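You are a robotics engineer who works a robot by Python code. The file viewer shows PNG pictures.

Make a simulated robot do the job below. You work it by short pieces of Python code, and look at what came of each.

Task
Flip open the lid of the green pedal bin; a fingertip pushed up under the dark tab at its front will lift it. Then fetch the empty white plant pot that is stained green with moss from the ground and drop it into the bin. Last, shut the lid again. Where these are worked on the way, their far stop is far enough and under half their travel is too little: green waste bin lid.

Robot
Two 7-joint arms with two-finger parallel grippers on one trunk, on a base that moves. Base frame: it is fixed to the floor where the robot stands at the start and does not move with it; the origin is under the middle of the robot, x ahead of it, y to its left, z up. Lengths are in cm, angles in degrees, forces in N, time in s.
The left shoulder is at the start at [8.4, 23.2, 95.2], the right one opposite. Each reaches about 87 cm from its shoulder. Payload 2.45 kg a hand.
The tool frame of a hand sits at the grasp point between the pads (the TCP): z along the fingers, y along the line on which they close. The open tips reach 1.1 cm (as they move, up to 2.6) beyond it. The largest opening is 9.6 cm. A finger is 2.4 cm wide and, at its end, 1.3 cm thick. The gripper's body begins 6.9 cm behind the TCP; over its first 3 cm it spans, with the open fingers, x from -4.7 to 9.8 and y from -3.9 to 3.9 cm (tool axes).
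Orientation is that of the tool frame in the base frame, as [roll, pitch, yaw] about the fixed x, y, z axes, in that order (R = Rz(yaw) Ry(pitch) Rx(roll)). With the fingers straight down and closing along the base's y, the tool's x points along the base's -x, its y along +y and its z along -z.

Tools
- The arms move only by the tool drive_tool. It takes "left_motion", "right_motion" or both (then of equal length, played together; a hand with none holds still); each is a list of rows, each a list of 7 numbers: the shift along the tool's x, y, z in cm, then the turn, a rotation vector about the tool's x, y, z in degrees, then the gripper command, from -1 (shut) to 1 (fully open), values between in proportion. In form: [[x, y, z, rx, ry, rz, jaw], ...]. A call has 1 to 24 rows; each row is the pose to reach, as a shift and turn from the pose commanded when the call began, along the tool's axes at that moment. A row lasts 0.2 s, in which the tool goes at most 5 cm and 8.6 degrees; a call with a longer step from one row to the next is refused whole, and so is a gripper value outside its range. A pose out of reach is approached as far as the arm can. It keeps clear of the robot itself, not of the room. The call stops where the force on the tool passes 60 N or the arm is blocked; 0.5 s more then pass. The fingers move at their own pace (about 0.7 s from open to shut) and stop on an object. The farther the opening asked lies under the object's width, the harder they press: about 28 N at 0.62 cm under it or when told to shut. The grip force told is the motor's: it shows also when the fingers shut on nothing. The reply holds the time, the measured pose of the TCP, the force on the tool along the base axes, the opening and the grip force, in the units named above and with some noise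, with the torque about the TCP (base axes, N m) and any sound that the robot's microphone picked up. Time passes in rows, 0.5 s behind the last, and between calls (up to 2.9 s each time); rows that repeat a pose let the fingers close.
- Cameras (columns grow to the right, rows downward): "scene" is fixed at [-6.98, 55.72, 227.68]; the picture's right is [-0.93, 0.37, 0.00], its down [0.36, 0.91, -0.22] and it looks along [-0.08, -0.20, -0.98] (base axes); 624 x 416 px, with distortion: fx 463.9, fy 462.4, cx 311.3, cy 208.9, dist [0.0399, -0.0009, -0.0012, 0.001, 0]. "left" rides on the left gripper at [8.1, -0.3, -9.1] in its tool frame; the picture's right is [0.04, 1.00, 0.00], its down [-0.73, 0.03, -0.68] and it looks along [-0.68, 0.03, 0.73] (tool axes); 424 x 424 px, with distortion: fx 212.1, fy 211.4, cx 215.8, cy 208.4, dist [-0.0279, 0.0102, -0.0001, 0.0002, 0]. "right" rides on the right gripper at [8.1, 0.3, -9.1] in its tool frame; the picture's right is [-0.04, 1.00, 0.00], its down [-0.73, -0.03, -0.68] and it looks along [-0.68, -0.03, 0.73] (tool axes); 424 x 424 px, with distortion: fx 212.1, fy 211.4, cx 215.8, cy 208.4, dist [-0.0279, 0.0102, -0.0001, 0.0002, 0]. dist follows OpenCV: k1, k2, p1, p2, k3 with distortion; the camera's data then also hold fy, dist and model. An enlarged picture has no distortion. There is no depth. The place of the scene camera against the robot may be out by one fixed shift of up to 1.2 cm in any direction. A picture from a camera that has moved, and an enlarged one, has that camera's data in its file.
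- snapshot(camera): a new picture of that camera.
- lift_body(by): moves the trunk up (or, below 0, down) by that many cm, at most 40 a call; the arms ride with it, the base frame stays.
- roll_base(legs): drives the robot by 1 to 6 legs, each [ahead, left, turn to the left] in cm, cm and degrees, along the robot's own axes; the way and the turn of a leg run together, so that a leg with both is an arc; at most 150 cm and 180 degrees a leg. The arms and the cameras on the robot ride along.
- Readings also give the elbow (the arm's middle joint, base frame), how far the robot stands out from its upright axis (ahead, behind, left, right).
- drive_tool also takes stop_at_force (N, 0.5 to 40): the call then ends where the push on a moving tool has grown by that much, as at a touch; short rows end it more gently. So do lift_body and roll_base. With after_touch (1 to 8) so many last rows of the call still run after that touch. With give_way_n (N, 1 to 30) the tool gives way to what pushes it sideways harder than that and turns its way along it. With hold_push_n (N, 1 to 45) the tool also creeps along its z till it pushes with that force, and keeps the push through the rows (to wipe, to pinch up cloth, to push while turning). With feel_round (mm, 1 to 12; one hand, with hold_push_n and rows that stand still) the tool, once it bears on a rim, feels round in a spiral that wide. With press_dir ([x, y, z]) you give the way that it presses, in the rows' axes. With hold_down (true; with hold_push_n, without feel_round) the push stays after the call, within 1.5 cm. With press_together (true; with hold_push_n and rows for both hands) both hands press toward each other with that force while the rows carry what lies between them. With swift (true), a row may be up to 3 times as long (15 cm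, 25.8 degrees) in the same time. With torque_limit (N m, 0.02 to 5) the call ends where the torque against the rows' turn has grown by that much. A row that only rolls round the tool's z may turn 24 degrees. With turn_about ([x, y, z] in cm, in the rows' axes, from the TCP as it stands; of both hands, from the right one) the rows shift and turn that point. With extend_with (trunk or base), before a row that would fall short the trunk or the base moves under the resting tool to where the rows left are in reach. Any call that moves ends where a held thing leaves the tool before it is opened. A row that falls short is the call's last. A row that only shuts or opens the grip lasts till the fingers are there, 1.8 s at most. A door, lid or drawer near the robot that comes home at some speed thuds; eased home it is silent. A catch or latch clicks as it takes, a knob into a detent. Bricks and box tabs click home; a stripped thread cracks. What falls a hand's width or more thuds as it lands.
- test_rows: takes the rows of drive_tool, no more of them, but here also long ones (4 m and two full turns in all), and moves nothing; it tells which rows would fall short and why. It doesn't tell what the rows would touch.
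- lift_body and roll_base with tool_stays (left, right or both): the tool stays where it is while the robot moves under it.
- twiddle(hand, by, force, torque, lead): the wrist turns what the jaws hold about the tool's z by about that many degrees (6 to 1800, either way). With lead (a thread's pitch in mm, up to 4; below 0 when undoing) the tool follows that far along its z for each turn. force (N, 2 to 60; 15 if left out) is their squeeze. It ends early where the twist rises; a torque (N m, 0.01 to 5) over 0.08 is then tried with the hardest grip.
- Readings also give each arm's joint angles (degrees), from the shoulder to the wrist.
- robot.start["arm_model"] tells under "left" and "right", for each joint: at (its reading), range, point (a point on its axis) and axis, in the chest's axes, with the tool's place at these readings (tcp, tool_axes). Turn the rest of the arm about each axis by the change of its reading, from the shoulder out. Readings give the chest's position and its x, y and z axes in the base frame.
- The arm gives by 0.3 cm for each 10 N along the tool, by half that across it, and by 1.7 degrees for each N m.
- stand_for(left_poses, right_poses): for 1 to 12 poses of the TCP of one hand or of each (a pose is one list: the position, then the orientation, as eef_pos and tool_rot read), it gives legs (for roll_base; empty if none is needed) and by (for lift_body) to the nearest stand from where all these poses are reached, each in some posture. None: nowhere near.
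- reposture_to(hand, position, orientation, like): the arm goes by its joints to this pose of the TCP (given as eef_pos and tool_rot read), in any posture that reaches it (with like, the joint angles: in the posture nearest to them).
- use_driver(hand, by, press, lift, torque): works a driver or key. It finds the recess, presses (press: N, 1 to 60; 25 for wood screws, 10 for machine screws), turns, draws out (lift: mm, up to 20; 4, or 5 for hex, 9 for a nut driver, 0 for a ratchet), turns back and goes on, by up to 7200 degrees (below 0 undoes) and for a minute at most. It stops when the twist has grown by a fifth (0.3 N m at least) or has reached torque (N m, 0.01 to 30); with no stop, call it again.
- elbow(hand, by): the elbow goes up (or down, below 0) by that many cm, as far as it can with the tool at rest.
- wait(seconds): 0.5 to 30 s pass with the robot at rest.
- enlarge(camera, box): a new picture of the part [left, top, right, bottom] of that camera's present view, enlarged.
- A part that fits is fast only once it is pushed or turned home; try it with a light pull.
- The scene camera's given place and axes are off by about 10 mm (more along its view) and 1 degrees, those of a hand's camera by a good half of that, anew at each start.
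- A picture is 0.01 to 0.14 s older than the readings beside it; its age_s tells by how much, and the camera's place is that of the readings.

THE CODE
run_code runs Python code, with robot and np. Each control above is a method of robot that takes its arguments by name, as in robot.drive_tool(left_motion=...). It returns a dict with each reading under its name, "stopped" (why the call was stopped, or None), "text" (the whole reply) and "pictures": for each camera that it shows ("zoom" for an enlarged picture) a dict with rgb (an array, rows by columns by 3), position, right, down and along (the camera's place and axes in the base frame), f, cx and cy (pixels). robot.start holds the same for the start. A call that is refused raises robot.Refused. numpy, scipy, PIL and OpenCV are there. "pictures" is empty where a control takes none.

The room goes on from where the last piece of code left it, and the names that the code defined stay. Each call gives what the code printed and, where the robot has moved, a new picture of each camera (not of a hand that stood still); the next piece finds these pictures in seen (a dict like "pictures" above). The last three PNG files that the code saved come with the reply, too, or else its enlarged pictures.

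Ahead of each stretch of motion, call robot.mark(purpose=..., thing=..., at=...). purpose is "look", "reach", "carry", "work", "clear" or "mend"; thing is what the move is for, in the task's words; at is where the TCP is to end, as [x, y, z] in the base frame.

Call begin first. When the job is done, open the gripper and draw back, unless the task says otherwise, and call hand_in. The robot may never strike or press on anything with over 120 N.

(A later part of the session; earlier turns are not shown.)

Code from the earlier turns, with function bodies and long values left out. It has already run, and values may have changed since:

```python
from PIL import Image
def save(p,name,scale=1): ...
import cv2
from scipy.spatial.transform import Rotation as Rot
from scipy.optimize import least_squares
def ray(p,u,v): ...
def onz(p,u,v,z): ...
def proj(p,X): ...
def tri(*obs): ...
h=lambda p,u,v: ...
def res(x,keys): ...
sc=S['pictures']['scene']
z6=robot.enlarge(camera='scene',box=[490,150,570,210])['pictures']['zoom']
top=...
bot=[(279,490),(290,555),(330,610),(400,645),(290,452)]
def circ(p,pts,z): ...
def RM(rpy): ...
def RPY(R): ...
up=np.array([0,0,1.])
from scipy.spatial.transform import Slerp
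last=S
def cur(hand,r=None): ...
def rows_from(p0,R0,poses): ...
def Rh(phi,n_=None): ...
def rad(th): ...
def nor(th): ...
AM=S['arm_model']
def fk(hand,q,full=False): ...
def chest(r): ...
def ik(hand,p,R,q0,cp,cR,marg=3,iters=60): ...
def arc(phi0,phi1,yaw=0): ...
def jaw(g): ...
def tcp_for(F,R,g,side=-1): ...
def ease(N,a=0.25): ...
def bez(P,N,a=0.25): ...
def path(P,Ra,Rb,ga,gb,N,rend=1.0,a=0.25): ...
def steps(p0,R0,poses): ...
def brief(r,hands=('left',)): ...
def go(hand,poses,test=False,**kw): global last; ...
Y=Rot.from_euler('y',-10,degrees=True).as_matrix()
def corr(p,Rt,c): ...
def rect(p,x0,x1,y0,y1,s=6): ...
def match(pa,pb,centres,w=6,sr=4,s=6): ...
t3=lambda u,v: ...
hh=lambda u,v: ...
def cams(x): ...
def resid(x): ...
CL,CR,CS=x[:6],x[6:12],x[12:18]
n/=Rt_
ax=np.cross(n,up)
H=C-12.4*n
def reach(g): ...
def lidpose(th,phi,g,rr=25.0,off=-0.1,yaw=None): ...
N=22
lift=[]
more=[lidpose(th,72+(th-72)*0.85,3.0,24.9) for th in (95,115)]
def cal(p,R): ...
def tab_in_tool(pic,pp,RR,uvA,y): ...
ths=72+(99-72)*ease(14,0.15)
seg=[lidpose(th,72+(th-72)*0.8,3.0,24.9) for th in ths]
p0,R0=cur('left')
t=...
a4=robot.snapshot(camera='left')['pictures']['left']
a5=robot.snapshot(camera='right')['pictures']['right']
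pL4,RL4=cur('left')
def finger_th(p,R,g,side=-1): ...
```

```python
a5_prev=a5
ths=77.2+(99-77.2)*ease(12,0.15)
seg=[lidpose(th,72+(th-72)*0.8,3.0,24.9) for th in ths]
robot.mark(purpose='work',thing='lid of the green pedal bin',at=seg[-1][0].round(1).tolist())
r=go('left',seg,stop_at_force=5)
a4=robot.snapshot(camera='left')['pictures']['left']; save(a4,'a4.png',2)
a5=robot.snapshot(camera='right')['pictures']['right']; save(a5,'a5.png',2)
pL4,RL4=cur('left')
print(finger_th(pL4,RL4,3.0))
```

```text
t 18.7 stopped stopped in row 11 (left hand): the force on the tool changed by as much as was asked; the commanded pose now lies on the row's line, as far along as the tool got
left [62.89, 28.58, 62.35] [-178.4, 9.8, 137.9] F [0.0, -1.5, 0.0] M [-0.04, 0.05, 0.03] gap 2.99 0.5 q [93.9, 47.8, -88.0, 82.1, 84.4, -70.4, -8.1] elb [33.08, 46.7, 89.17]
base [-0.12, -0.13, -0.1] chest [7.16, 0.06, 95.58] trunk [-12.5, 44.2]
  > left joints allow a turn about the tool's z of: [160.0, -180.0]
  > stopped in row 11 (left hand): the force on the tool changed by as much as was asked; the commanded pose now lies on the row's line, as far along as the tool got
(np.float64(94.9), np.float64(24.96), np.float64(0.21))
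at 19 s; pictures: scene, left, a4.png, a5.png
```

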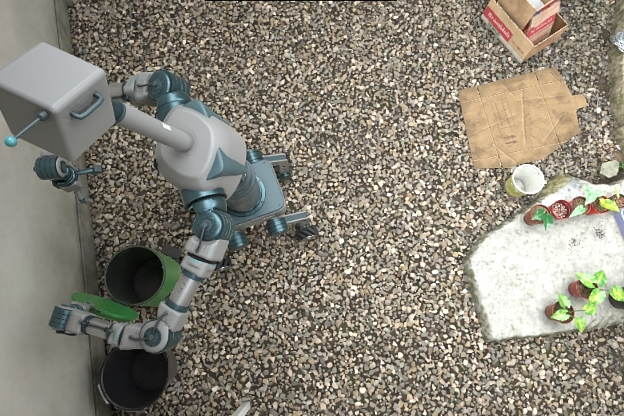

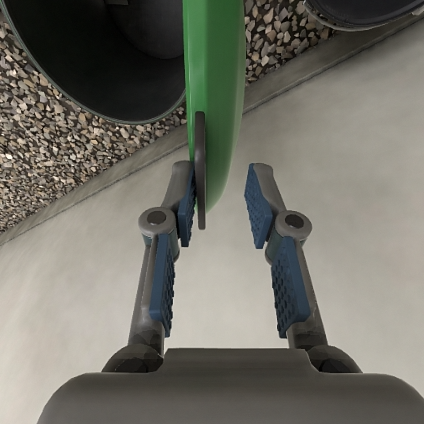

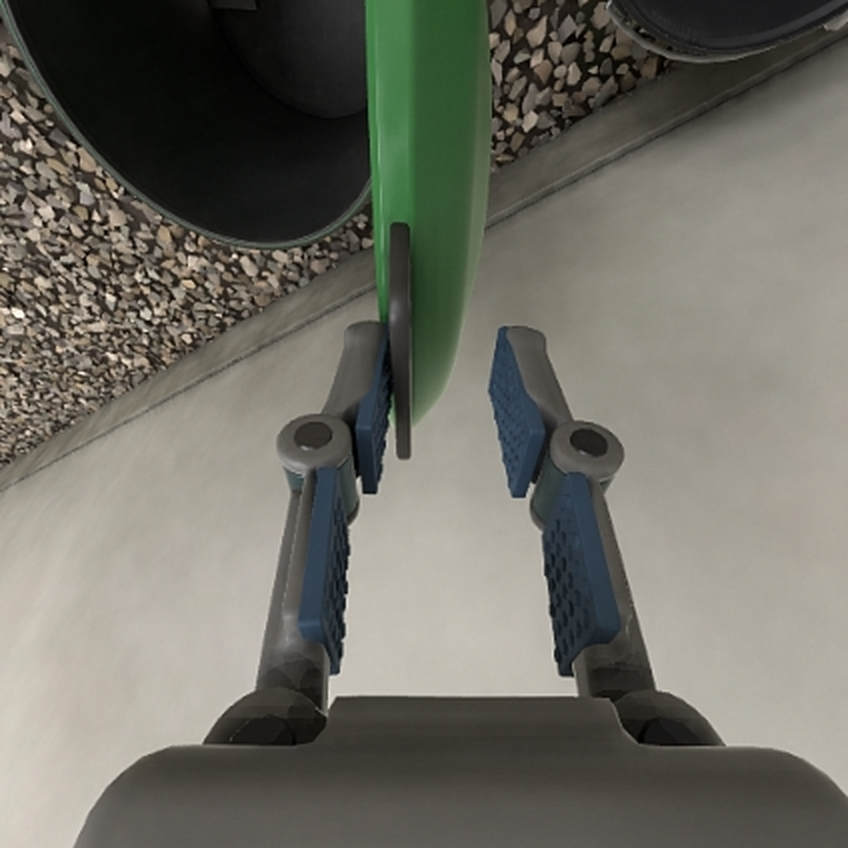

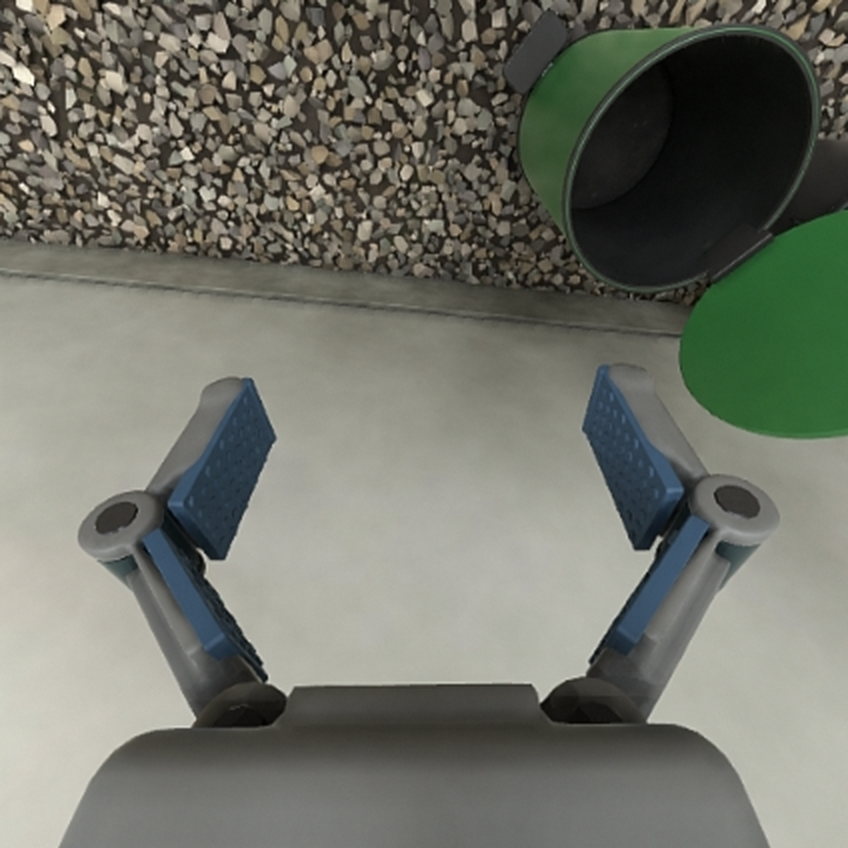

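```python
p0,R0=cur('left'); Lstop=(p0.copy(),R0.copy())
Rpark=RM([180,0,150]); Ppark=np.array([47.,36.,77.])
ret=path([p0,p0+up*7+n*1.2,p0+up*14+n*1.0,Ppark],R0,Rpark,jaw(3.0),jaw(3.0),14,a=0.3)
sl=Slerp([0,1],Rot.from_matrix([R0,Rpark]))
ret=[(p,sl(float(np.clip((i-3)/10,0,1))).as_matrix(),g) for i,(p,R,g) in enumerate(ret)]
print([((p-p0)@n).round(2) for p,_,_ in ret[:5]],[(p-p0)[2].round(2) for p,_,_ in ret[:5]])
t=robot.test_rows(left_motion=rows_from(p0,R0,ret))['text']; print(t,steps(p0,R0,ret))
if 'every row' in t:
    robot.mark(purpose='clear',thing='lid of the green pedal bin',at=Ppark.tolist())
    r=go('left',ret)
    a6=robot.snapshot(camera='right')['pictures']['right']; save(a6,'a6.png',2)
    a7=robot.snapshot(camera='left')['pictures']['left']; save(a7,'a7.png',2); pL7,RL7=cur('left')
scc=corr(sc,np.eye(3),CS); z6c=corr(z6,np.eye(3),CS)
for z in (14,15,16): print(z,circ(z6c,top,z))
print('bot',circ(z6c,bot,0))
for name,pts,z in [('card',[(918,182),(948,336),(1030,330),(1160,270),(1110,136)],0),('slab',[(930,530),(960,475),(1040,415),(1115,350),(975,683)],0),('redpot',[(1078,430),(1122,420)],18),('wheel',[(612,466),(440,527)],5)]:
    print(name,[onz(*h(scc,u,v),z).round(0)[:2].tolist() for u,v in pts])
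```

```text
[np.float64(0.11), np.float64(0.29), np.float64(0.53), np.float64(0.84), np.float64(1.18)] [np.float64(0.64), np.float64(1.85), np.float64(3.64), np.float64(5.97), np.float64(8.23)]
every row is in reach (np.float64(2.42), np.float64(1.57))
t 21.8 stopped None
left [46.94, 35.94, 76.76] [-179.8, 0.3, 149.9] F [0.6, -0.5, -0.2] M [-0.03, 0.0, -0.01] gap 2.99 0.1 q [105.4, 73.2, -82.2, 116.4, 91.4, -94.5, 13.3] elb [20.89, 55.46, 95.01]
base [-0.12, -0.13, -0.1] chest [6.97, 0.13, 95.67] trunk [-12.5, 44.2]
  > left joints allow a turn about the tool's z of: [180.0, -150.0]
14 (array([-129.43,   33.06,    7.5 ]), np.float64(0.09))
15 (array([-128.85,   33.16,    7.47]), np.float64(0.08))
16 (array([-128.27,   33.27,    7.43]), np.float64(0.08))
bot (array([-128.88,   33.14,    5.08]), np.float64(0.02))
card [[-125.0, -26.0], [-114.0, 16.0], [-134.0, 22.0], [-173.0, 19.0], [-178.0, -20.0]]
slab [[-89.0, 60.0], [-102.0, 51.0], [-127.0, 44.0], [-152.0, 35.0], [-83.0, 97.0]]
redpot [[-124.0, 51.0], [-134.0, 52.0]]
wheel [[-21.0, 19.0], [23.0, 19.0]]
at 22 s; pictures: scene, left, a6.png, a7.png
```

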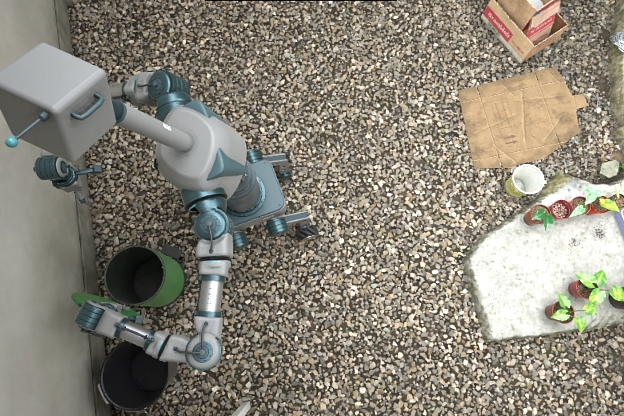

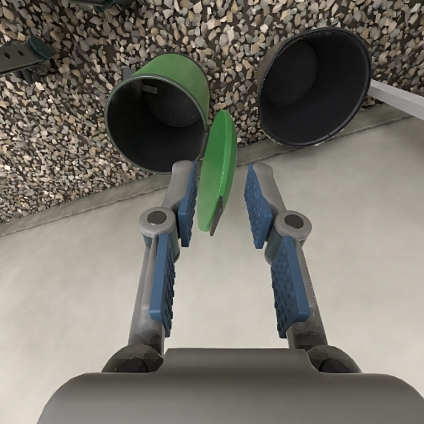

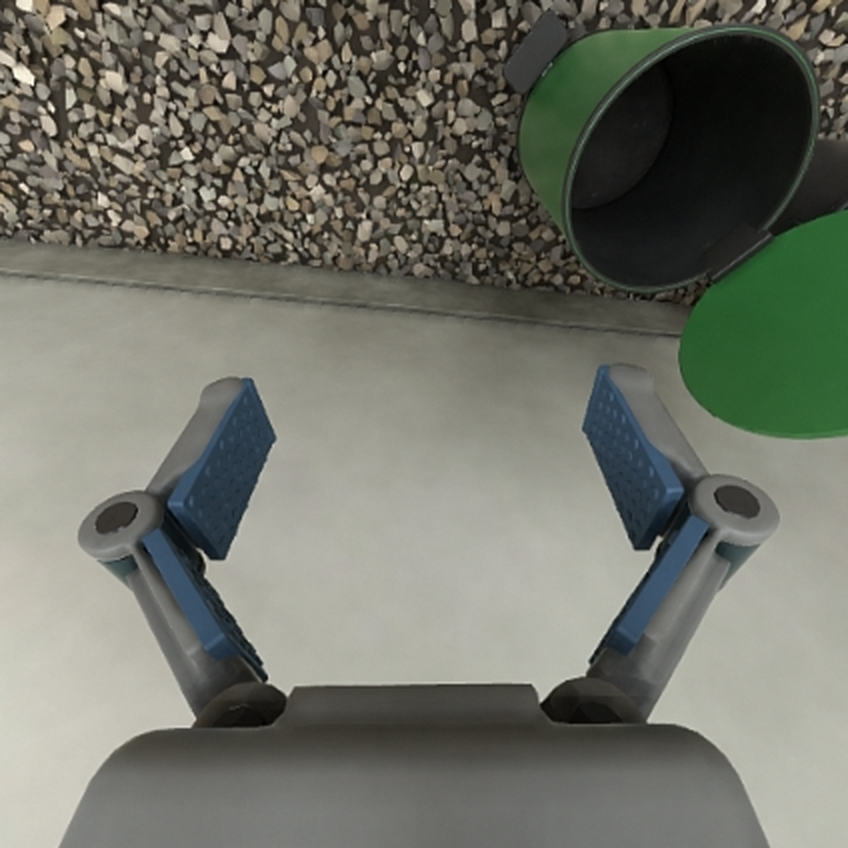

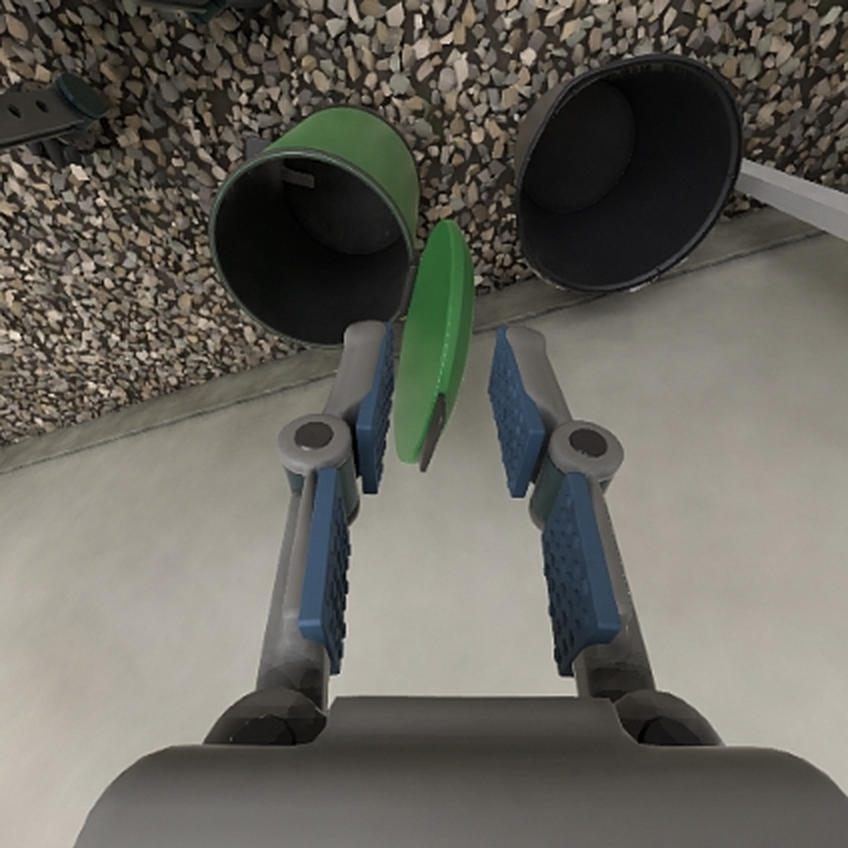

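```python
for xx,yy in((34,-20),(38,-20),(42,-20),(46,-20),(50,-20),(42,-10),(42,-28)):
    for yaw in (90,125):
        r=robot.stand_for(right_poses=[[xx,yy,13,180,0,yaw],[xx,yy,30,180,0,yaw]]); print(xx,yy,yaw,r['legs'],r['by'])
print(last['stands out'])
```

```text
34 -20 90 [[7.5, 7.5, 0.0]] -10.0
34 -20 125 [] -10.0
38 -20 90 [[7.5, 0.0, 0.0], [0.0, 0.0, 15.0]] -10.0
38 -20 125 [[7.5, 0.0, 0.0]] -10.0
42 -20 90 [[15.0, 7.5, 0.0]] -10.0
42 -20 125 [[7.5, 0.0, 0.0]] -10.0
46 -20 90 [[15.0, 0.0, 0.0], [0.0, 0.0, 15.0]] -10.0
46 -20 125 [[15.0, 7.5, 0.0], [0.0, 0.0, 15.0]] -10.0
50 -20 90 [[15.0, 0.0, 0.0], [0.0, 0.0, 15.0]] -10.0
50 -20 125 [[22.5, 7.5, 0.0], [0.0, 0.0, 15.0]] -10.0
42 -10 90 [[15.0, 15.0, 0.0]] -10.0
42 -10 125 [[7.5, 7.5, 0.0], [0.0, 0.0, 15.0]] -10.0
42 -28 90 [[15.0, 0.0, 0.0], [0.0, 0.0, 15.0]] -10.0
42 -28 125 [[15.0, 0.0, 0.0], [0.0, 0.0, 15.0]] -10.0
[53.0, 30.0, 62.4, 44.6]
at 22 s; pictures: scene
```

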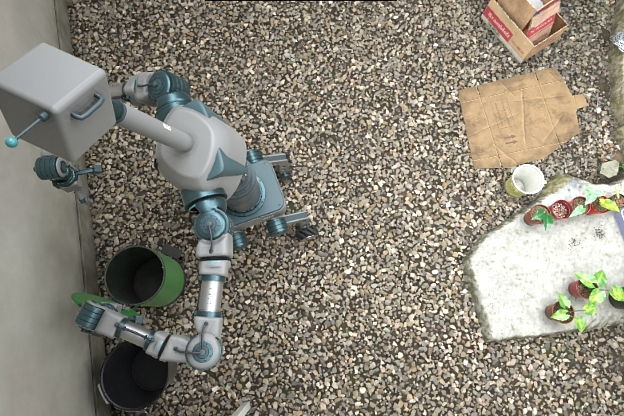

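```python
q=np.array(AM['right']['at'],float)
for q4 in (2,10,20,30,40,60):
    q[3]=q4; _,_,pts,_=fk('right',q,True); print(q4,np.linalg.norm(pts[5]-pts[1]).round(1))
p0,R0=cur('right')
def Rg(yaw,tx=0,ty=0):
    return RM([180,0,yaw])@Rot.from_euler('xy',[tx,ty],degrees=True).as_matrix()
for nm,R in (('near8',Rg(90,8)),('near15',Rg(90,15)),('diag',Rg(125,8,-15)),('side20',Rg(180,0,-20)),('side30',Rg(180,0,-30))):
  print(nm,R[:,2].round(2))
  for xx,yy in((38,-20),(42,-20),(46,-20),(50,-20)):
    r=robot.stand_for(right_poses=[[xx,yy,13]+RPY(R).tolist()]); 
    t=robot.test_rows(right_motion=rows_from(p0,R0,[(np.array([xx,yy,13.]),R,0)]))['text']
    print('  ',xx,yy,r['legs'],r['by'],t[37:190])
```

```text
2 66.1
10 66.3
20 66.1
30 65.3
40 64.1
60 60.2
near8 [-0.14  0.   -0.99]
   38 -20 [[7.5, 0.0, 0.0], [0.0, 0.0, 15.0]] -10.0 ow 1: the arm is stretched; short by 4.2 cm and 6.0 degrees; the last pose is in reach with the trunk moved by -10.0 cm; with extend_with the robot looks
   42 -20 [[15.0, 7.5, 0.0]] -10.0 ow 1: the arm is stretched; short by 6.7 cm and 10.0 degrees; the last pose is in reach with the trunk moved by -10.0 cm; with extend_with the robot look
   46 -20 [[15.0, 0.0, 0.0], [0.0, 0.0, 15.0]] -10.0 ow 1: the arm is stretched; short by 9.3 cm and 14.0 degrees; the last pose is in reach with the trunk moved by -10.0 cm; with extend_with the robot look
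   50 -20 [[22.5, 7.5, 0.0], [0.0, 0.0, 15.0]] -10.0 ow 1: the arm is stretched; short by 12.1 cm and 17.0 degrees; the last pose is in reach with the trunk moved by -10.0 cm; with extend_with the robot loo
near15 [-0.26  0.   -0.97]
   38 -20 [[15.0, 7.5, 0.0], [0.0, 0.0, 15.0]] -10.0 ow 1: the arm is stretched; short by 6.3 cm and 9.0 degrees; the last pose is in reach with the trunk moved by -10.0 cm; with extend_with the robot looks
   42 -20 [[22.5, 7.5, 0.0], [0.0, 0.0, 15.0]] -10.0 ow 1: the arm is stretched; short by 8.8 cm and 13.0 degrees; the last pose is in reach with the trunk moved by -10.0 cm; with extend_with the robot look
   46 -20 [[22.5, 7.5, 0.0], [0.0, 0.0, 15.0]] -10.0 ow 1: the arm is stretched; short by 11.5 cm and 17.0 degrees; the last pose is in reach with the trunk moved by -10.0 cm; with extend_with the robot loo
   50 -20 [[22.5, 0.0, 0.0], [0.0, 0.0, 30.0]] -10.0 ow 1: the arm is stretched; short by 14.2 cm and 21.0 degrees; no clear posture reaches the last pose from here; with extend_with the robot looks for a p
diag [ 0.03 -0.29 -0.96]
   38 -20 [[15.0, 15.0, 0.0]] -10.0 ow 1: the arm is stretched; short by 3.5 cm and 3.0 degrees; the last pose is in reach with the trunk moved by -10.0 cm; with extend_with the robot looks
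   42 -20 [[15.0, 7.5, 0.0], [0.0, 0.0, 15.0]] -10.0 ow 1: the arm is stretched; short by 5.6 cm and 5.0 degrees; the last pose is in reach with the trunk moved by -10.0 cm; with extend_with the robot looks
   46 -20 [[22.5, 7.5, 0.0], [0.0, 0.0, 15.0]] -10.0 ow 1: the arm is stretched; short by 8.0 cm and 7.0 degrees; the last pose is in reach with the trunk moved by -10.0 cm; with extend_with the robot looks
   50 -20 [[22.5, 7.5, 0.0], [0.0, 0.0, 15.0]] -10.0 ow 1: the arm is stretched; short by 10.5 cm and 10.0 degrees; the last pose is in reach with the trunk moved by -10.0 cm; with extend_with the robot loo
side20 [ 0.34  0.   -0.94]
   38 -20 [[7.5, 7.5, 0.0]] -10.0 ow 1: the arm is stretched; short by 0.6 cm and 0.0 degrees; no clear posture reaches the last pose from here; with extend_with the robot looks for a pla
   42 -20 [[15.0, 7.5, 0.0]] -10.0 ow 1: the arm is stretched; short by 2.0 cm and 0.0 degrees; the last pose is in reach with the trunk moved by -10.0 cm; with extend_with the robot looks
   46 -20 [[15.0, 7.5, 0.0]] -10.0 ow 1: the arm is stretched; short by 4.0 cm and 1.0 degrees; the last pose is in reach with the trunk moved by -10.0 cm; with extend_with the robot looks
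   50 -20 [[15.0, 0.0, 0.0], [0.0, 0.0, 15.0]] -10.0 ow 1: the arm is stretched; short by 6.5 cm and 2.0 degrees; the last pose is in reach with the trunk moved by -10.0 cm; with extend_with the robot looks
side30 [ 0.5   0.   -0.87]
   38 -20 [[7.5, 7.5, 0.0]] -10.0 ow 1: the arm would meet the robot's body; short by 7.0 cm and 3.0 degrees; no clear posture reaches the last pose from here; with extend_with the robot 
   42 -20 [[15.0, 7.5, 0.0]] -10.0 ow 1: the arm is stretched; short by 2.1 cm and 1.0 degrees; the last pose is in reach with the trunk moved by -10.0 cm; with extend_with the robot looks
   46 -20 [[15.0, 7.5, 0.0]] -10.0 ow 1: the arm is stretched; short by 3.8 cm and 2.0 degrees; the last pose is in reach with the trunk moved by -10.0 cm; with extend_with the robot looks
   50 -20 [[15.0, 0.0, 0.0], [0.0, 0.0, 15.0]] -10.0 ow 1: the arm is stretched; short by 5.9 cm and 2.0 degrees; the last pose is in reach with the trunk moved by -10.0 cm; with extend_with the robot looks
at 22 s; pictures: scene
```

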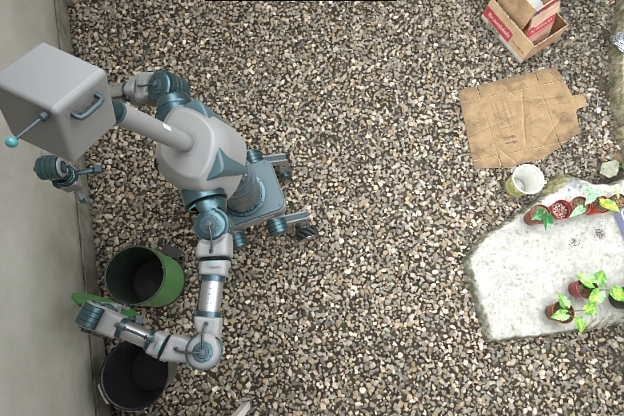

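```python
def leg_to(cur_,tgt):
    x,y,hd=cur_; d=np.array(tgt[:2])-[x,y]; a=np.radians(hd)
    d=np.array([[np.cos(a),np.sin(a)],[-np.sin(a),np.cos(a)]])@d
    dt=(tgt[2]-hd+180)%360-180; t=np.radians(dt)
    V=np.eye(2) if abs(t)<1e-6 else np.array([[np.sin(t),-(1-np.cos(t))],[1-np.cos(t),np.sin(t)]])/t
    v=np.linalg.solve(V,d); return [round(float(v[0]),1),round(float(v[1]),1),round(float(dt),1)]
POT=np.array([-127.8,34.0]); hd=178
fw=np.array([np.cos(np.radians(hd)),np.sin(np.radians(hd))]); lf=np.array([-fw[1],fw[0]])
stand=np.r_[POT-51.3*fw+19*lf,hd]; print(stand)
mid=[-40,2,89]
l1=leg_to(last['robot x, y, heading'],mid); print(l1,leg_to(mid,stand))
robot.mark(purpose='reach',thing='white plant pot stained with moss',at=[-120.5,34,13])
last=robot.roll_base(legs=[l1]); brief(last,('left','right'))
```

```text
[-77.19434101  13.22123011 178.        ]
[-29.9, 32.6, 89.1] [37.4, 21.3, 89.0]
t 26.2 stopped None
left [-75.82, 48.49, 76.86] [-179.9, 0.3, -119.6] F [0.3, 0.2, 0.5] M [0.0, 0.0, 0.0] gap 2.99 0.1 q [105.5, 73.0, -82.1, 116.4, 91.4, -94.7, 13.4] elb [-94.78, 22.99, 95.02]
right [-30.01, 49.89, 74.98] [-179.9, -0.1, -89.7] F [-0.3, -0.5, 0.0] M [0.0, -0.03, 0.03] gap 9.62 0.2 q [82.3, 28.4, -57.8, 113.2, 74.8, -115.4, 74.8] elb [-2.66, 39.36, 83.27]
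base [-39.91, 1.7, 90.1] chest [-39.91, 8.73, 95.64] trunk [-12.5, 44.2]
  > cut short: leg 1
at 26 s; pictures: scene, right, left
```

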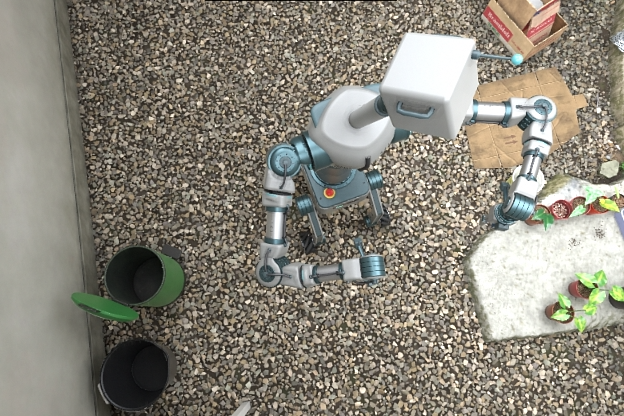

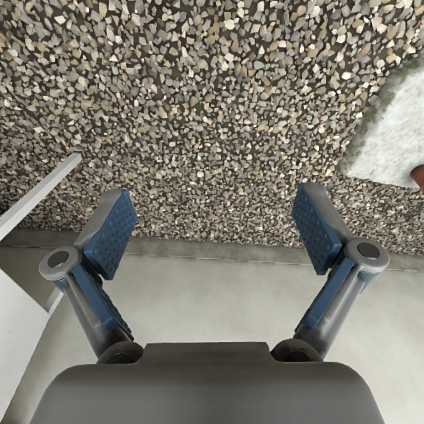

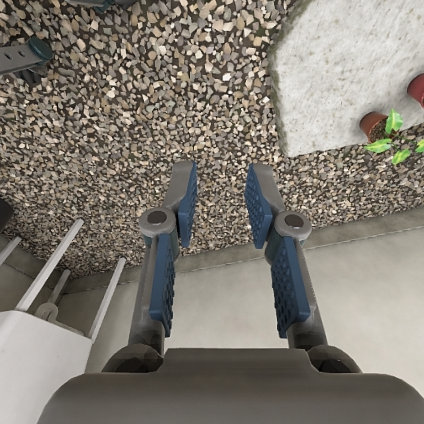

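```python
print(last['text'][-400:]); print([k for k in last.keys()])
lc=cal(seen['left'],cur('left')[1])
print('slab',[onz(lc,u,v,0).round(0)[:2].tolist() for u,v in((268,50),(290,10),(283,157))])
l2=leg_to(last['robot x, y, heading'],stand); print(l2)
robot.mark(purpose='reach',thing='white plant pot stained with moss',at=[-120.5,34,13])
last=robot.roll_base(legs=[l2]); brief(last,('left','right'))
pR8,RR8=cur('right')
c1=robot.snapshot(camera='right')['pictures']['right']; save(c1,'c1.png',2)
c2=robot.snapshot(camera='left')['pictures']['left']; save(c2,'c2.png',2); pL8,RL8=cur('left')
```

```text
p: 9.62
right_grip_force: 0.2
right_joint angles: [82.3, 28.4, -57.8, 113.2, 74.8, -115.4, 74.8]
right_elbow: [-2.66, 39.36, 83.27]
trunk travel left (down, up): [-12.5, 44.2]
robot x, y, heading: [-39.91, 1.7, 90.1]
stands out: [53.0, 30.6, 62.4, 44.7]
chest position: [-39.91, 8.73, 95.64]
chest axes: [[-0.0049, 0.9487, -0.316], [-1.0, -0.0058, -0.0018], [-0.0035, 0.316, 0.9488]]
cut short: leg 1
['stopped', 'text', 'time', 'left_eef_pos', 'left_tool_rot', 'left_ft_force', 'left_torque', 'left_finger_gap', 'left_grip_force', 'left_joint angles', 'left_elbow', 'right_eef_pos', 'right_tool_rot', 'right_ft_force', 'right_torque', 'right_finger_gap', 'right_grip_force', 'right_joint angles', 'right_elbow', 'trunk travel left (down, up)', 'robot x, y, heading', 'stands out', 'chest position', 'chest axes', 'cut short', 'pictures']
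slab [[-90.0, 57.0], [-99.0, 51.0], [-84.0, 97.0]]
[37.8, 20.8, 87.9]
t 30.7 stopped None
left [-126.33, -19.36, 76.83] [-179.9, 0.3, -33.6] F [0.2, 0.4, 0.5] M [0.0, -0.02, -0.01] gap 2.99 0.1 q [105.5, 73.1, -82.2, 116.4, 91.4, -94.6, 13.3] elb [-101.93, -40.3, 95.24]
right [-124.76, 26.51, 74.93] [-179.9, -0.2, -3.6] F [-0.8, 0.4, 0.3] M [0.0, 0.02, -0.02] gap 9.62 0.1 q [82.3, 28.3, -57.8, 113.1, 74.8, -115.5, 74.8] elb [-112.0, 52.96, 82.98]
base [-77.37, 13.84, 176.4] chest [-84.29, 13.75, 95.67] trunk [-12.5, 44.2]
  > cut short: leg 1
at 31 s; pictures: scene, right, left, c1.png, c2.png
```

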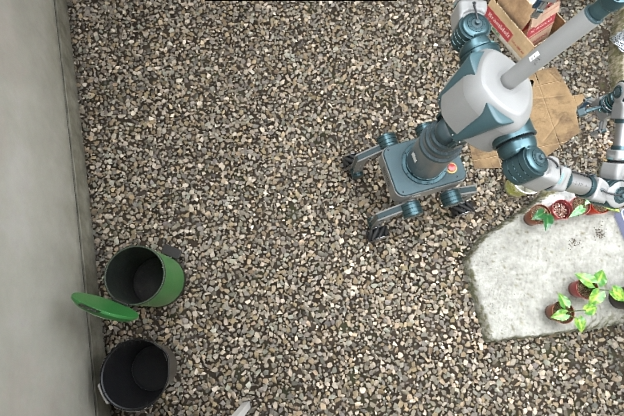

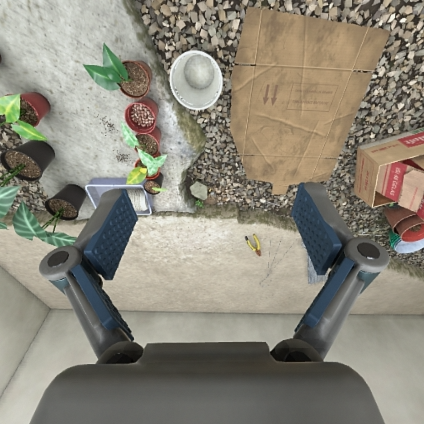

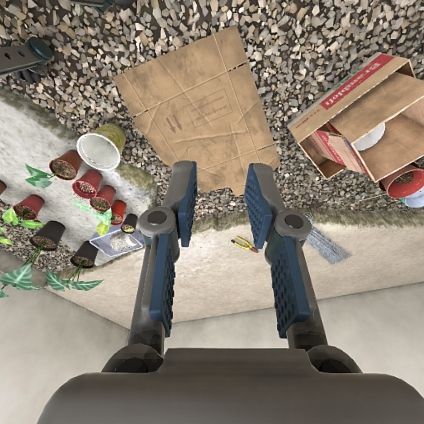

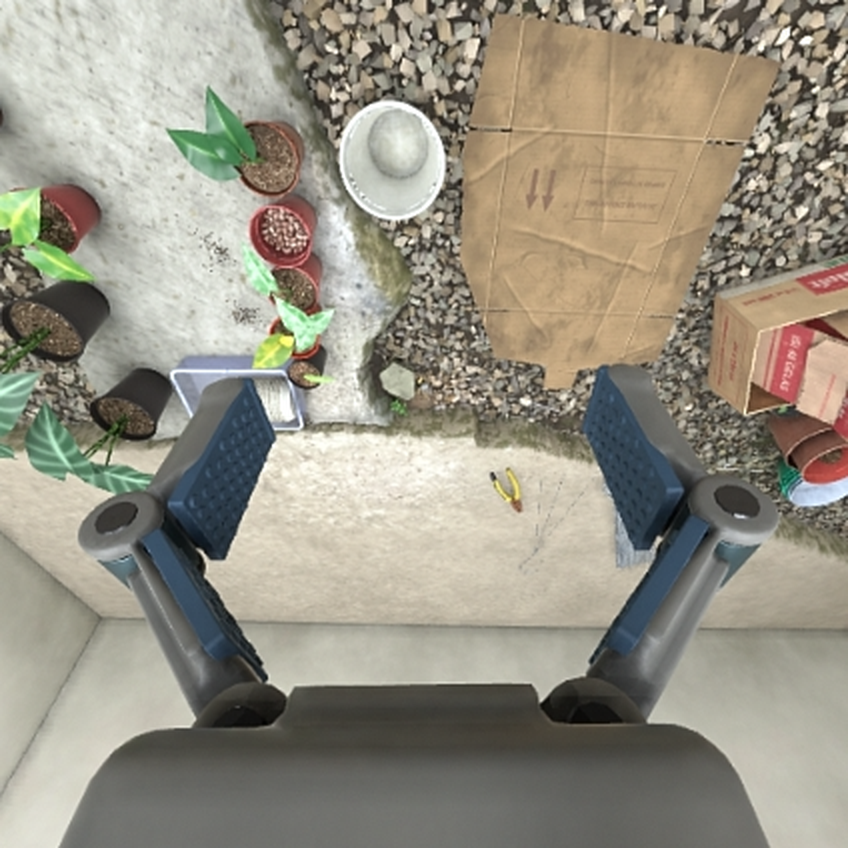

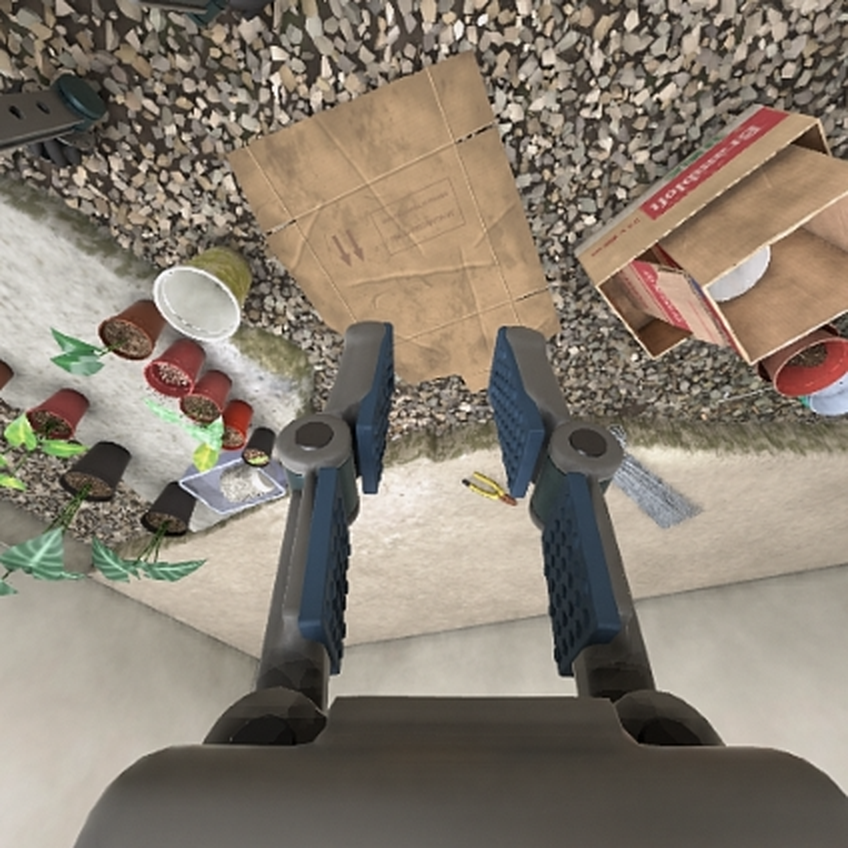

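```python
d1=robot.enlarge(camera='right',box=[155,38,240,123])['pictures']['zoom']; save(d1,'d1.png',2)
d2=robot.enlarge(camera='left',box=[62,108,140,186])['pictures']['zoom']; save(d2,'d2.png',2)
d3=robot.enlarge(camera='right',box=[344,180,424,260])['pictures']['zoom']
d4=robot.enlarge(camera='left',box=[324,110,424,210])['pictures']['zoom']
Image.fromarray(np.hstack([d3['rgb'],d4['rgb']]).astype(np.uint8)).save('d3.png')
```

```text
at 31 s; pictures: d1.png, d2.png, d3.png
```

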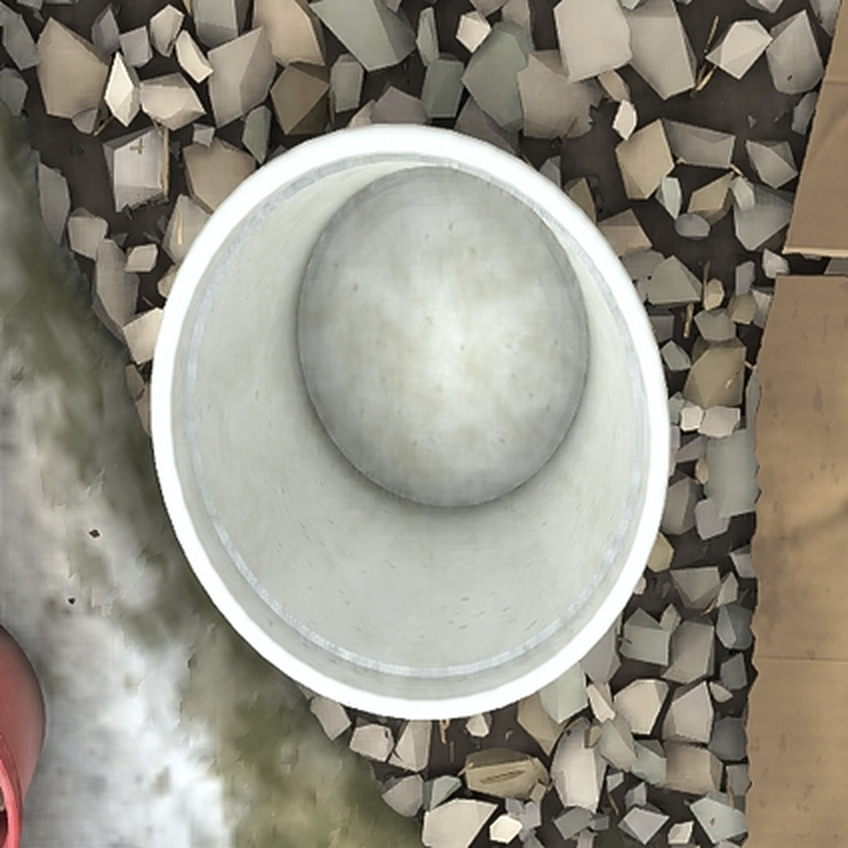

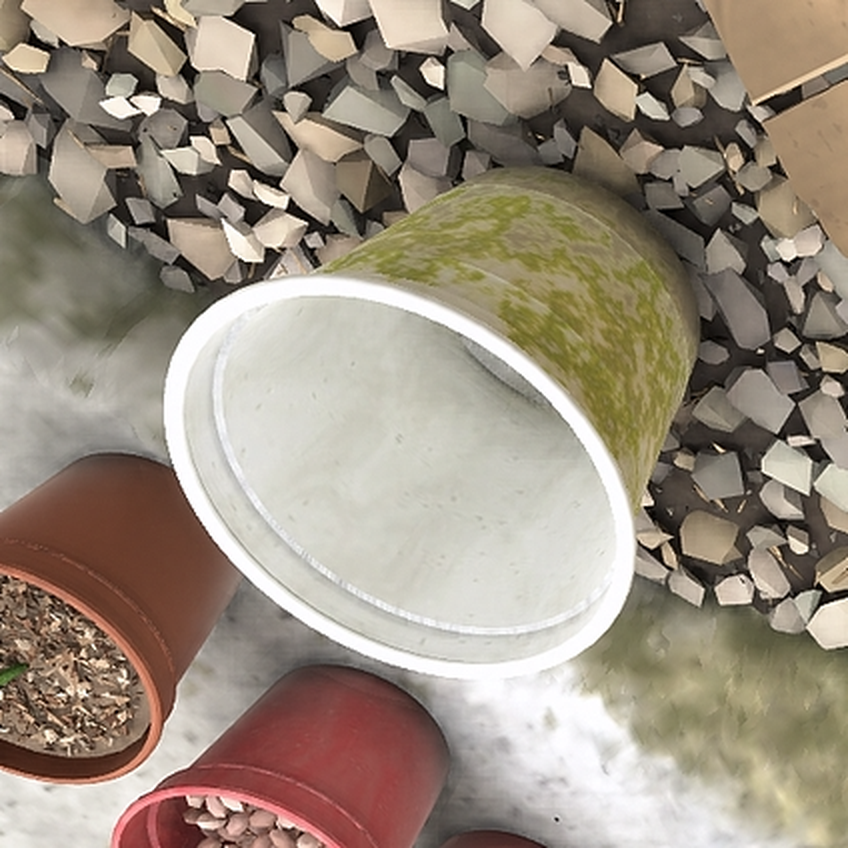

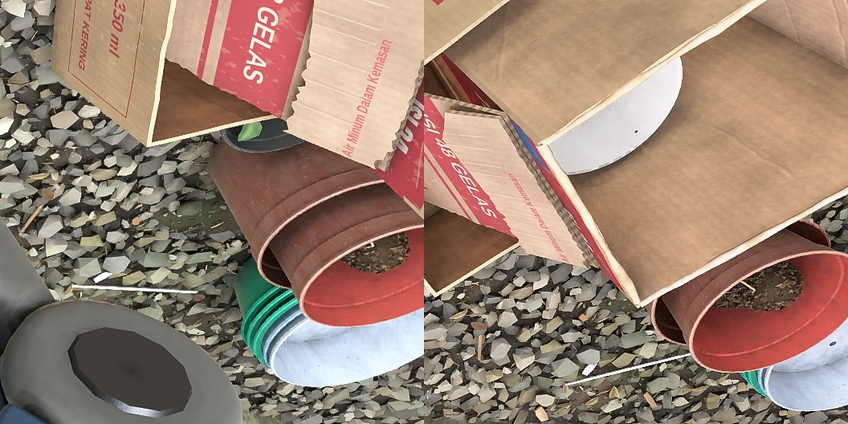

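```python
o1=[(390,124),(480,142),(580,215),(650,330),(670,440),(650,560),(580,660),(500,708),(430,719),(330,700),(230,625),(170,520),(151,410),(175,280),(240,185),(310,138)]
o2=[(310,277),(220,300),(175,350),(163,410),(185,495),(250,580),(340,643),(420,672),(490,679),(580,655),(628,595),(636,545),(615,470),(560,390),(480,325),(390,287)]
d1c=corr(d1,RR8,CR); d2c=corr(d2,RL8,CL)
def fitc(obs,x0):
    f=lambda x:np.array([np.hypot(*(onz(*h(p,u,v),x[2])[:2]-x[:2]))-x[3] for p,pts in obs for u,v in pts])
    s=least_squares(f,x0); return s.x.round(2),np.abs(s.fun).max().round(2)
print(fitc([(d1c,o1),(d2c,o2)],[-128,34,15,7.4]))
print(fitc([(d1c,o1),(d2c,o2),(z6c,top)],[-128,34,15,7.4]))
print('inner',circ(d1c,[(400,152),(173,410),(650,440),(430,702),(250,205),(570,640)],15),'bottom',circ(d1c,[(440,167),(298,320),(589,350),(455,507),(345,205),(545,465)],0.5))
robot.mark(purpose='reach',thing='white plant pot stained with moss',at=[-120.5,34,13])
last=robot.lift_body(by=-12); brief(last,('left','right')); print(last['chest axes'],last['stands out'])
```

```text
(array([-129.49,   32.29,   15.9 ,    7.42]), np.float64(0.11))
(array([-129.49,   32.89,   14.81,    7.52]), np.float64(0.62))
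inner (array([-129.66,   32.37,    6.92]), np.float64(0.08)) bottom (array([-129.47,   32.2 ,    4.94]), np.float64(0.03))
t 32.7 stopped None
left [-126.22, -19.28, 64.85] [-179.7, 0.5, -33.7] F [0.0, 0.3, 0.3] M [-0.02, 0.03, -0.01] gap 2.99 0.1 q [82.0, 74.4, -38.3, 125.5, 88.5, -105.0, 16.1] elb [-103.75, -40.86, 77.75]
right [-124.67, 26.42, 63.13] [179.9, 0.1, -3.8] F [-0.3, -1.3, 0.4] M [-0.03, 0.01, -0.01] gap 9.62 0.2 q [97.1, 30.8, -59.4, 122.7, 78.9, -115.0, 83.5] elb [-115.98, 54.54, 70.94]
base [-77.38, 13.84, 176.4] chest [-89.06, 14.03, 83.82] trunk [-0.5, 56.2]
[[-0.8362, 0.0542, -0.5457], [-0.0635, -0.998, -0.0017], [-0.5447, 0.0333, 0.838]] [52.9, 30.6, 63.6, 45.9]
at 33 s; pictures: scene, right, left
```

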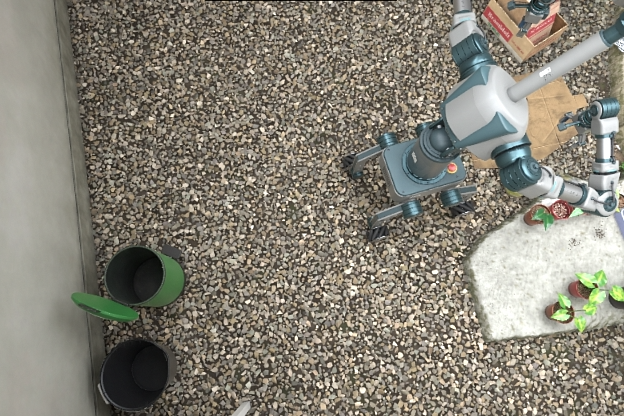

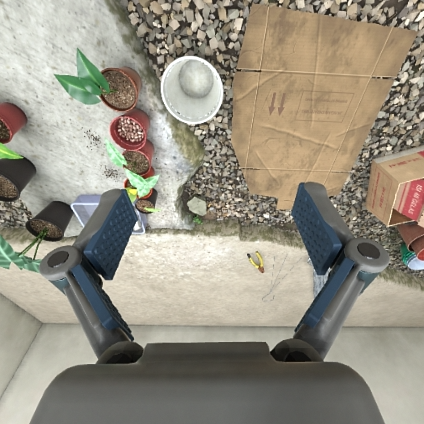

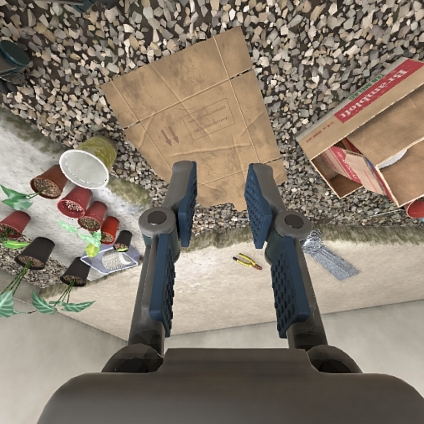

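```python
PC=np.array([-129.5,32.3,15.7]); ua=np.radians(25); u=np.array([np.cos(ua),np.sin(ua),0])
Rgr=Rh(82,u); Pgr=PC+7.0*u-0.8*up; Ppre=Pgr-8*Rgr[:,2]
p0,R0=cur('right')
app=path([p0,Ppre-14*Rgr[:,2],Ppre],R0,Rgr,1,jaw(4.6),14,rend=0.9,a=0.3)
t=robot.test_rows(right_motion=rows_from(p0,R0,app+[(Pgr,Rgr,0)]))['text']; print(t,steps(p0,R0,app),Pgr,Ppre)
if 'every row' in t:
    robot.mark(purpose='reach',thing='white plant pot stained with moss',at=Pgr.round(1).tolist())
    r=go('right',app)
    pR9,RR9=cur('right')
    e1=robot.snapshot(camera='right')['pictures']['right']
    def overlay(pic,rings,name,s=2):
        im=cv2.resize(np.asarray(pic['rgb']).astype(np.uint8),None,fx=s,fy=s,interpolation=cv2.INTER_CUBIC)
        for c_,r_,col in rings:
            t=np.linspace(0,2*np.pi,90); X=np.stack([c_[0]+r_*np.cos(t),c_[1]+r_*np.sin(t),np.full(90,c_[2])],1)
            for uu,vv in proj(pic,X)*s+(s-1)/2:
                if abs(uu)<3000 and abs(vv)<3000: cv2.circle(im,(int(round(uu)),int(round(vv))),2,col,-1)
        Image.fromarray(im).save(name)
    overlay(corr(e1,RR9,CR),[(PC,7.42,(255,0,0))],'e1.png')
```

```text
every row is in reach (np.float64(3.8), np.float64(6.22)) [-123.15584549   35.25832783   14.9       ] [-122.14677617   35.72886458   22.82214455]
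t 36.7 stopped None
right [-122.21, 35.85, 22.83] [172.6, 0.2, -64.8] F [1.0, -0.6, 0.8] M [-0.01, -0.04, 0.0] gap 4.54 0.1 q [63.0, 41.0, -78.5, 93.3, 36.9, -58.7, 122.3] elb [-101.81, 58.58, 59.04]
base [-77.37, 13.84, 176.4] chest [-89.12, 14.11, 83.75] trunk [-0.5, 56.2]
  > right joints allow a turn about the tool's z of: [120.0, -340.0]
at 37 s; pictures: scene, right, e1.png
```

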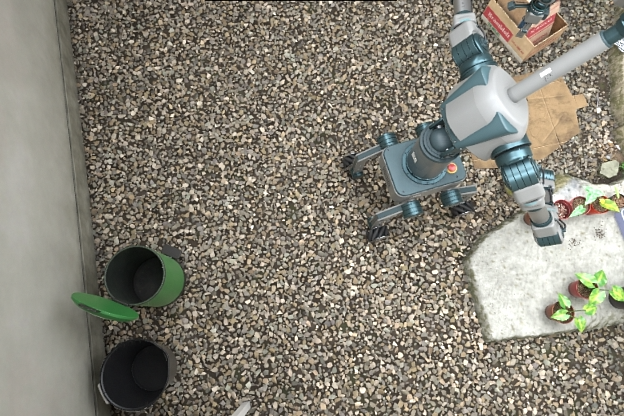

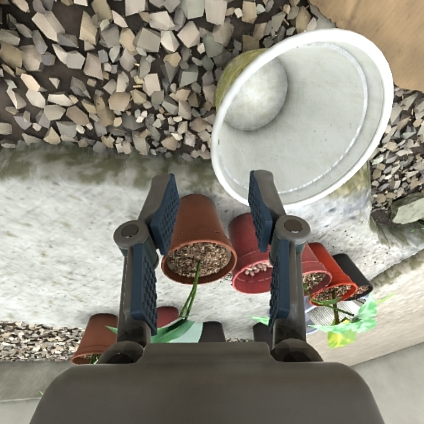

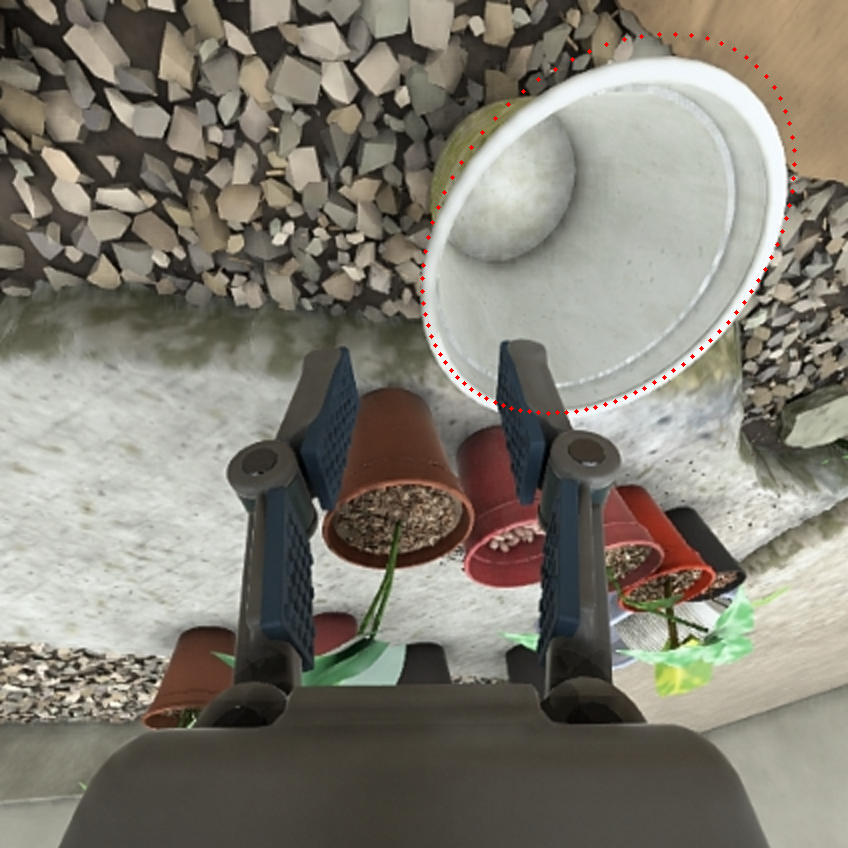

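```python
e1c=corr(e1,RR9,CR)
o3=[(660,56),(720,70),(770,115),(789,185),(778,255),(745,320),(690,372),(620,405),(565,415),(480,402),(437,358),(420,290),(430,225),(470,160),(530,103),(600,67)]
fit,err=fitc([(e1c,o3),(d1c,o1),(d2c,o2)],[-129,32,15.7,7.4]); print(fit,err)
print(circ(e1c,o3,fit[2]))
cc,_=circ(e1c,o3,fit[2]); PC=np.array([cc[0],cc[1],fit[2]]); PR=cc[2]
Pgr=PC+(PR-0.42)*u-0.9*up; print(Pgr)
p0,R0=cur('right')
dn=path([p0,Pgr-3*Rgr[:,2],Pgr],R0,Rgr,jaw(4.6),jaw(4.6),6,a=0.4)
g=[4.6,4.6,4.6,4.6,4.0,3.2]
dn=[(p,R,jaw(gg)) for (p,R,_),gg in zip(dn,g)]+[(Pgr,Rgr,jaw(2.0)),(Pgr,Rgr,jaw(1.0)),(Pgr,Rgr,-1),(Pgr,Rgr,-1)]
t=robot.test_rows(right_motion=rows_from(p0,R0,dn))['text']; print(t,steps(p0,R0,dn))
if 'every row' in t and np.linalg.norm(PC-[-129.5,32.3,15.7])<1.5:
    robot.mark(purpose='reach',thing='white plant pot stained with moss',at=Pgr.round(1).tolist())
    r=go('right',dn)
    e2=robot.snapshot(camera='right')['pictures']['right']; save(e2,'e2.png',2)
    e3=robot.enlarge(camera='left',box=[20,100,160,240])['pictures']['zoom']; save(e3,'e3.png',2)
```

```text
[-129.56   32.41   15.92    7.41] 0.51
(array([-129.68,   32.68,    7.43]), np.float64(0.41))
[-123.32678241   35.64255401   15.02      ]
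every row is in reach (np.float64(1.85), np.float64(0.16))
t 39.8 stopped None
right [-123.13, 35.71, 15.0] [171.4, 0.1, -65.2] F [-0.3, 1.2, 0.7] M [-0.07, 0.24, -0.13] gap 0.95 27.3 q [60.7, 32.3, -79.6, 73.8, 36.2, -46.9, 117.4] elb [-102.31, 54.22, 55.89]
base [-77.37, 13.84, 176.4] chest [-89.12, 14.1, 83.72] trunk [-0.5, 56.2]
  > right joints allow a turn about the tool's z of: [130.0, -340.0]
at 40 s; pictures: scene, right, e2.png, e3.png
```

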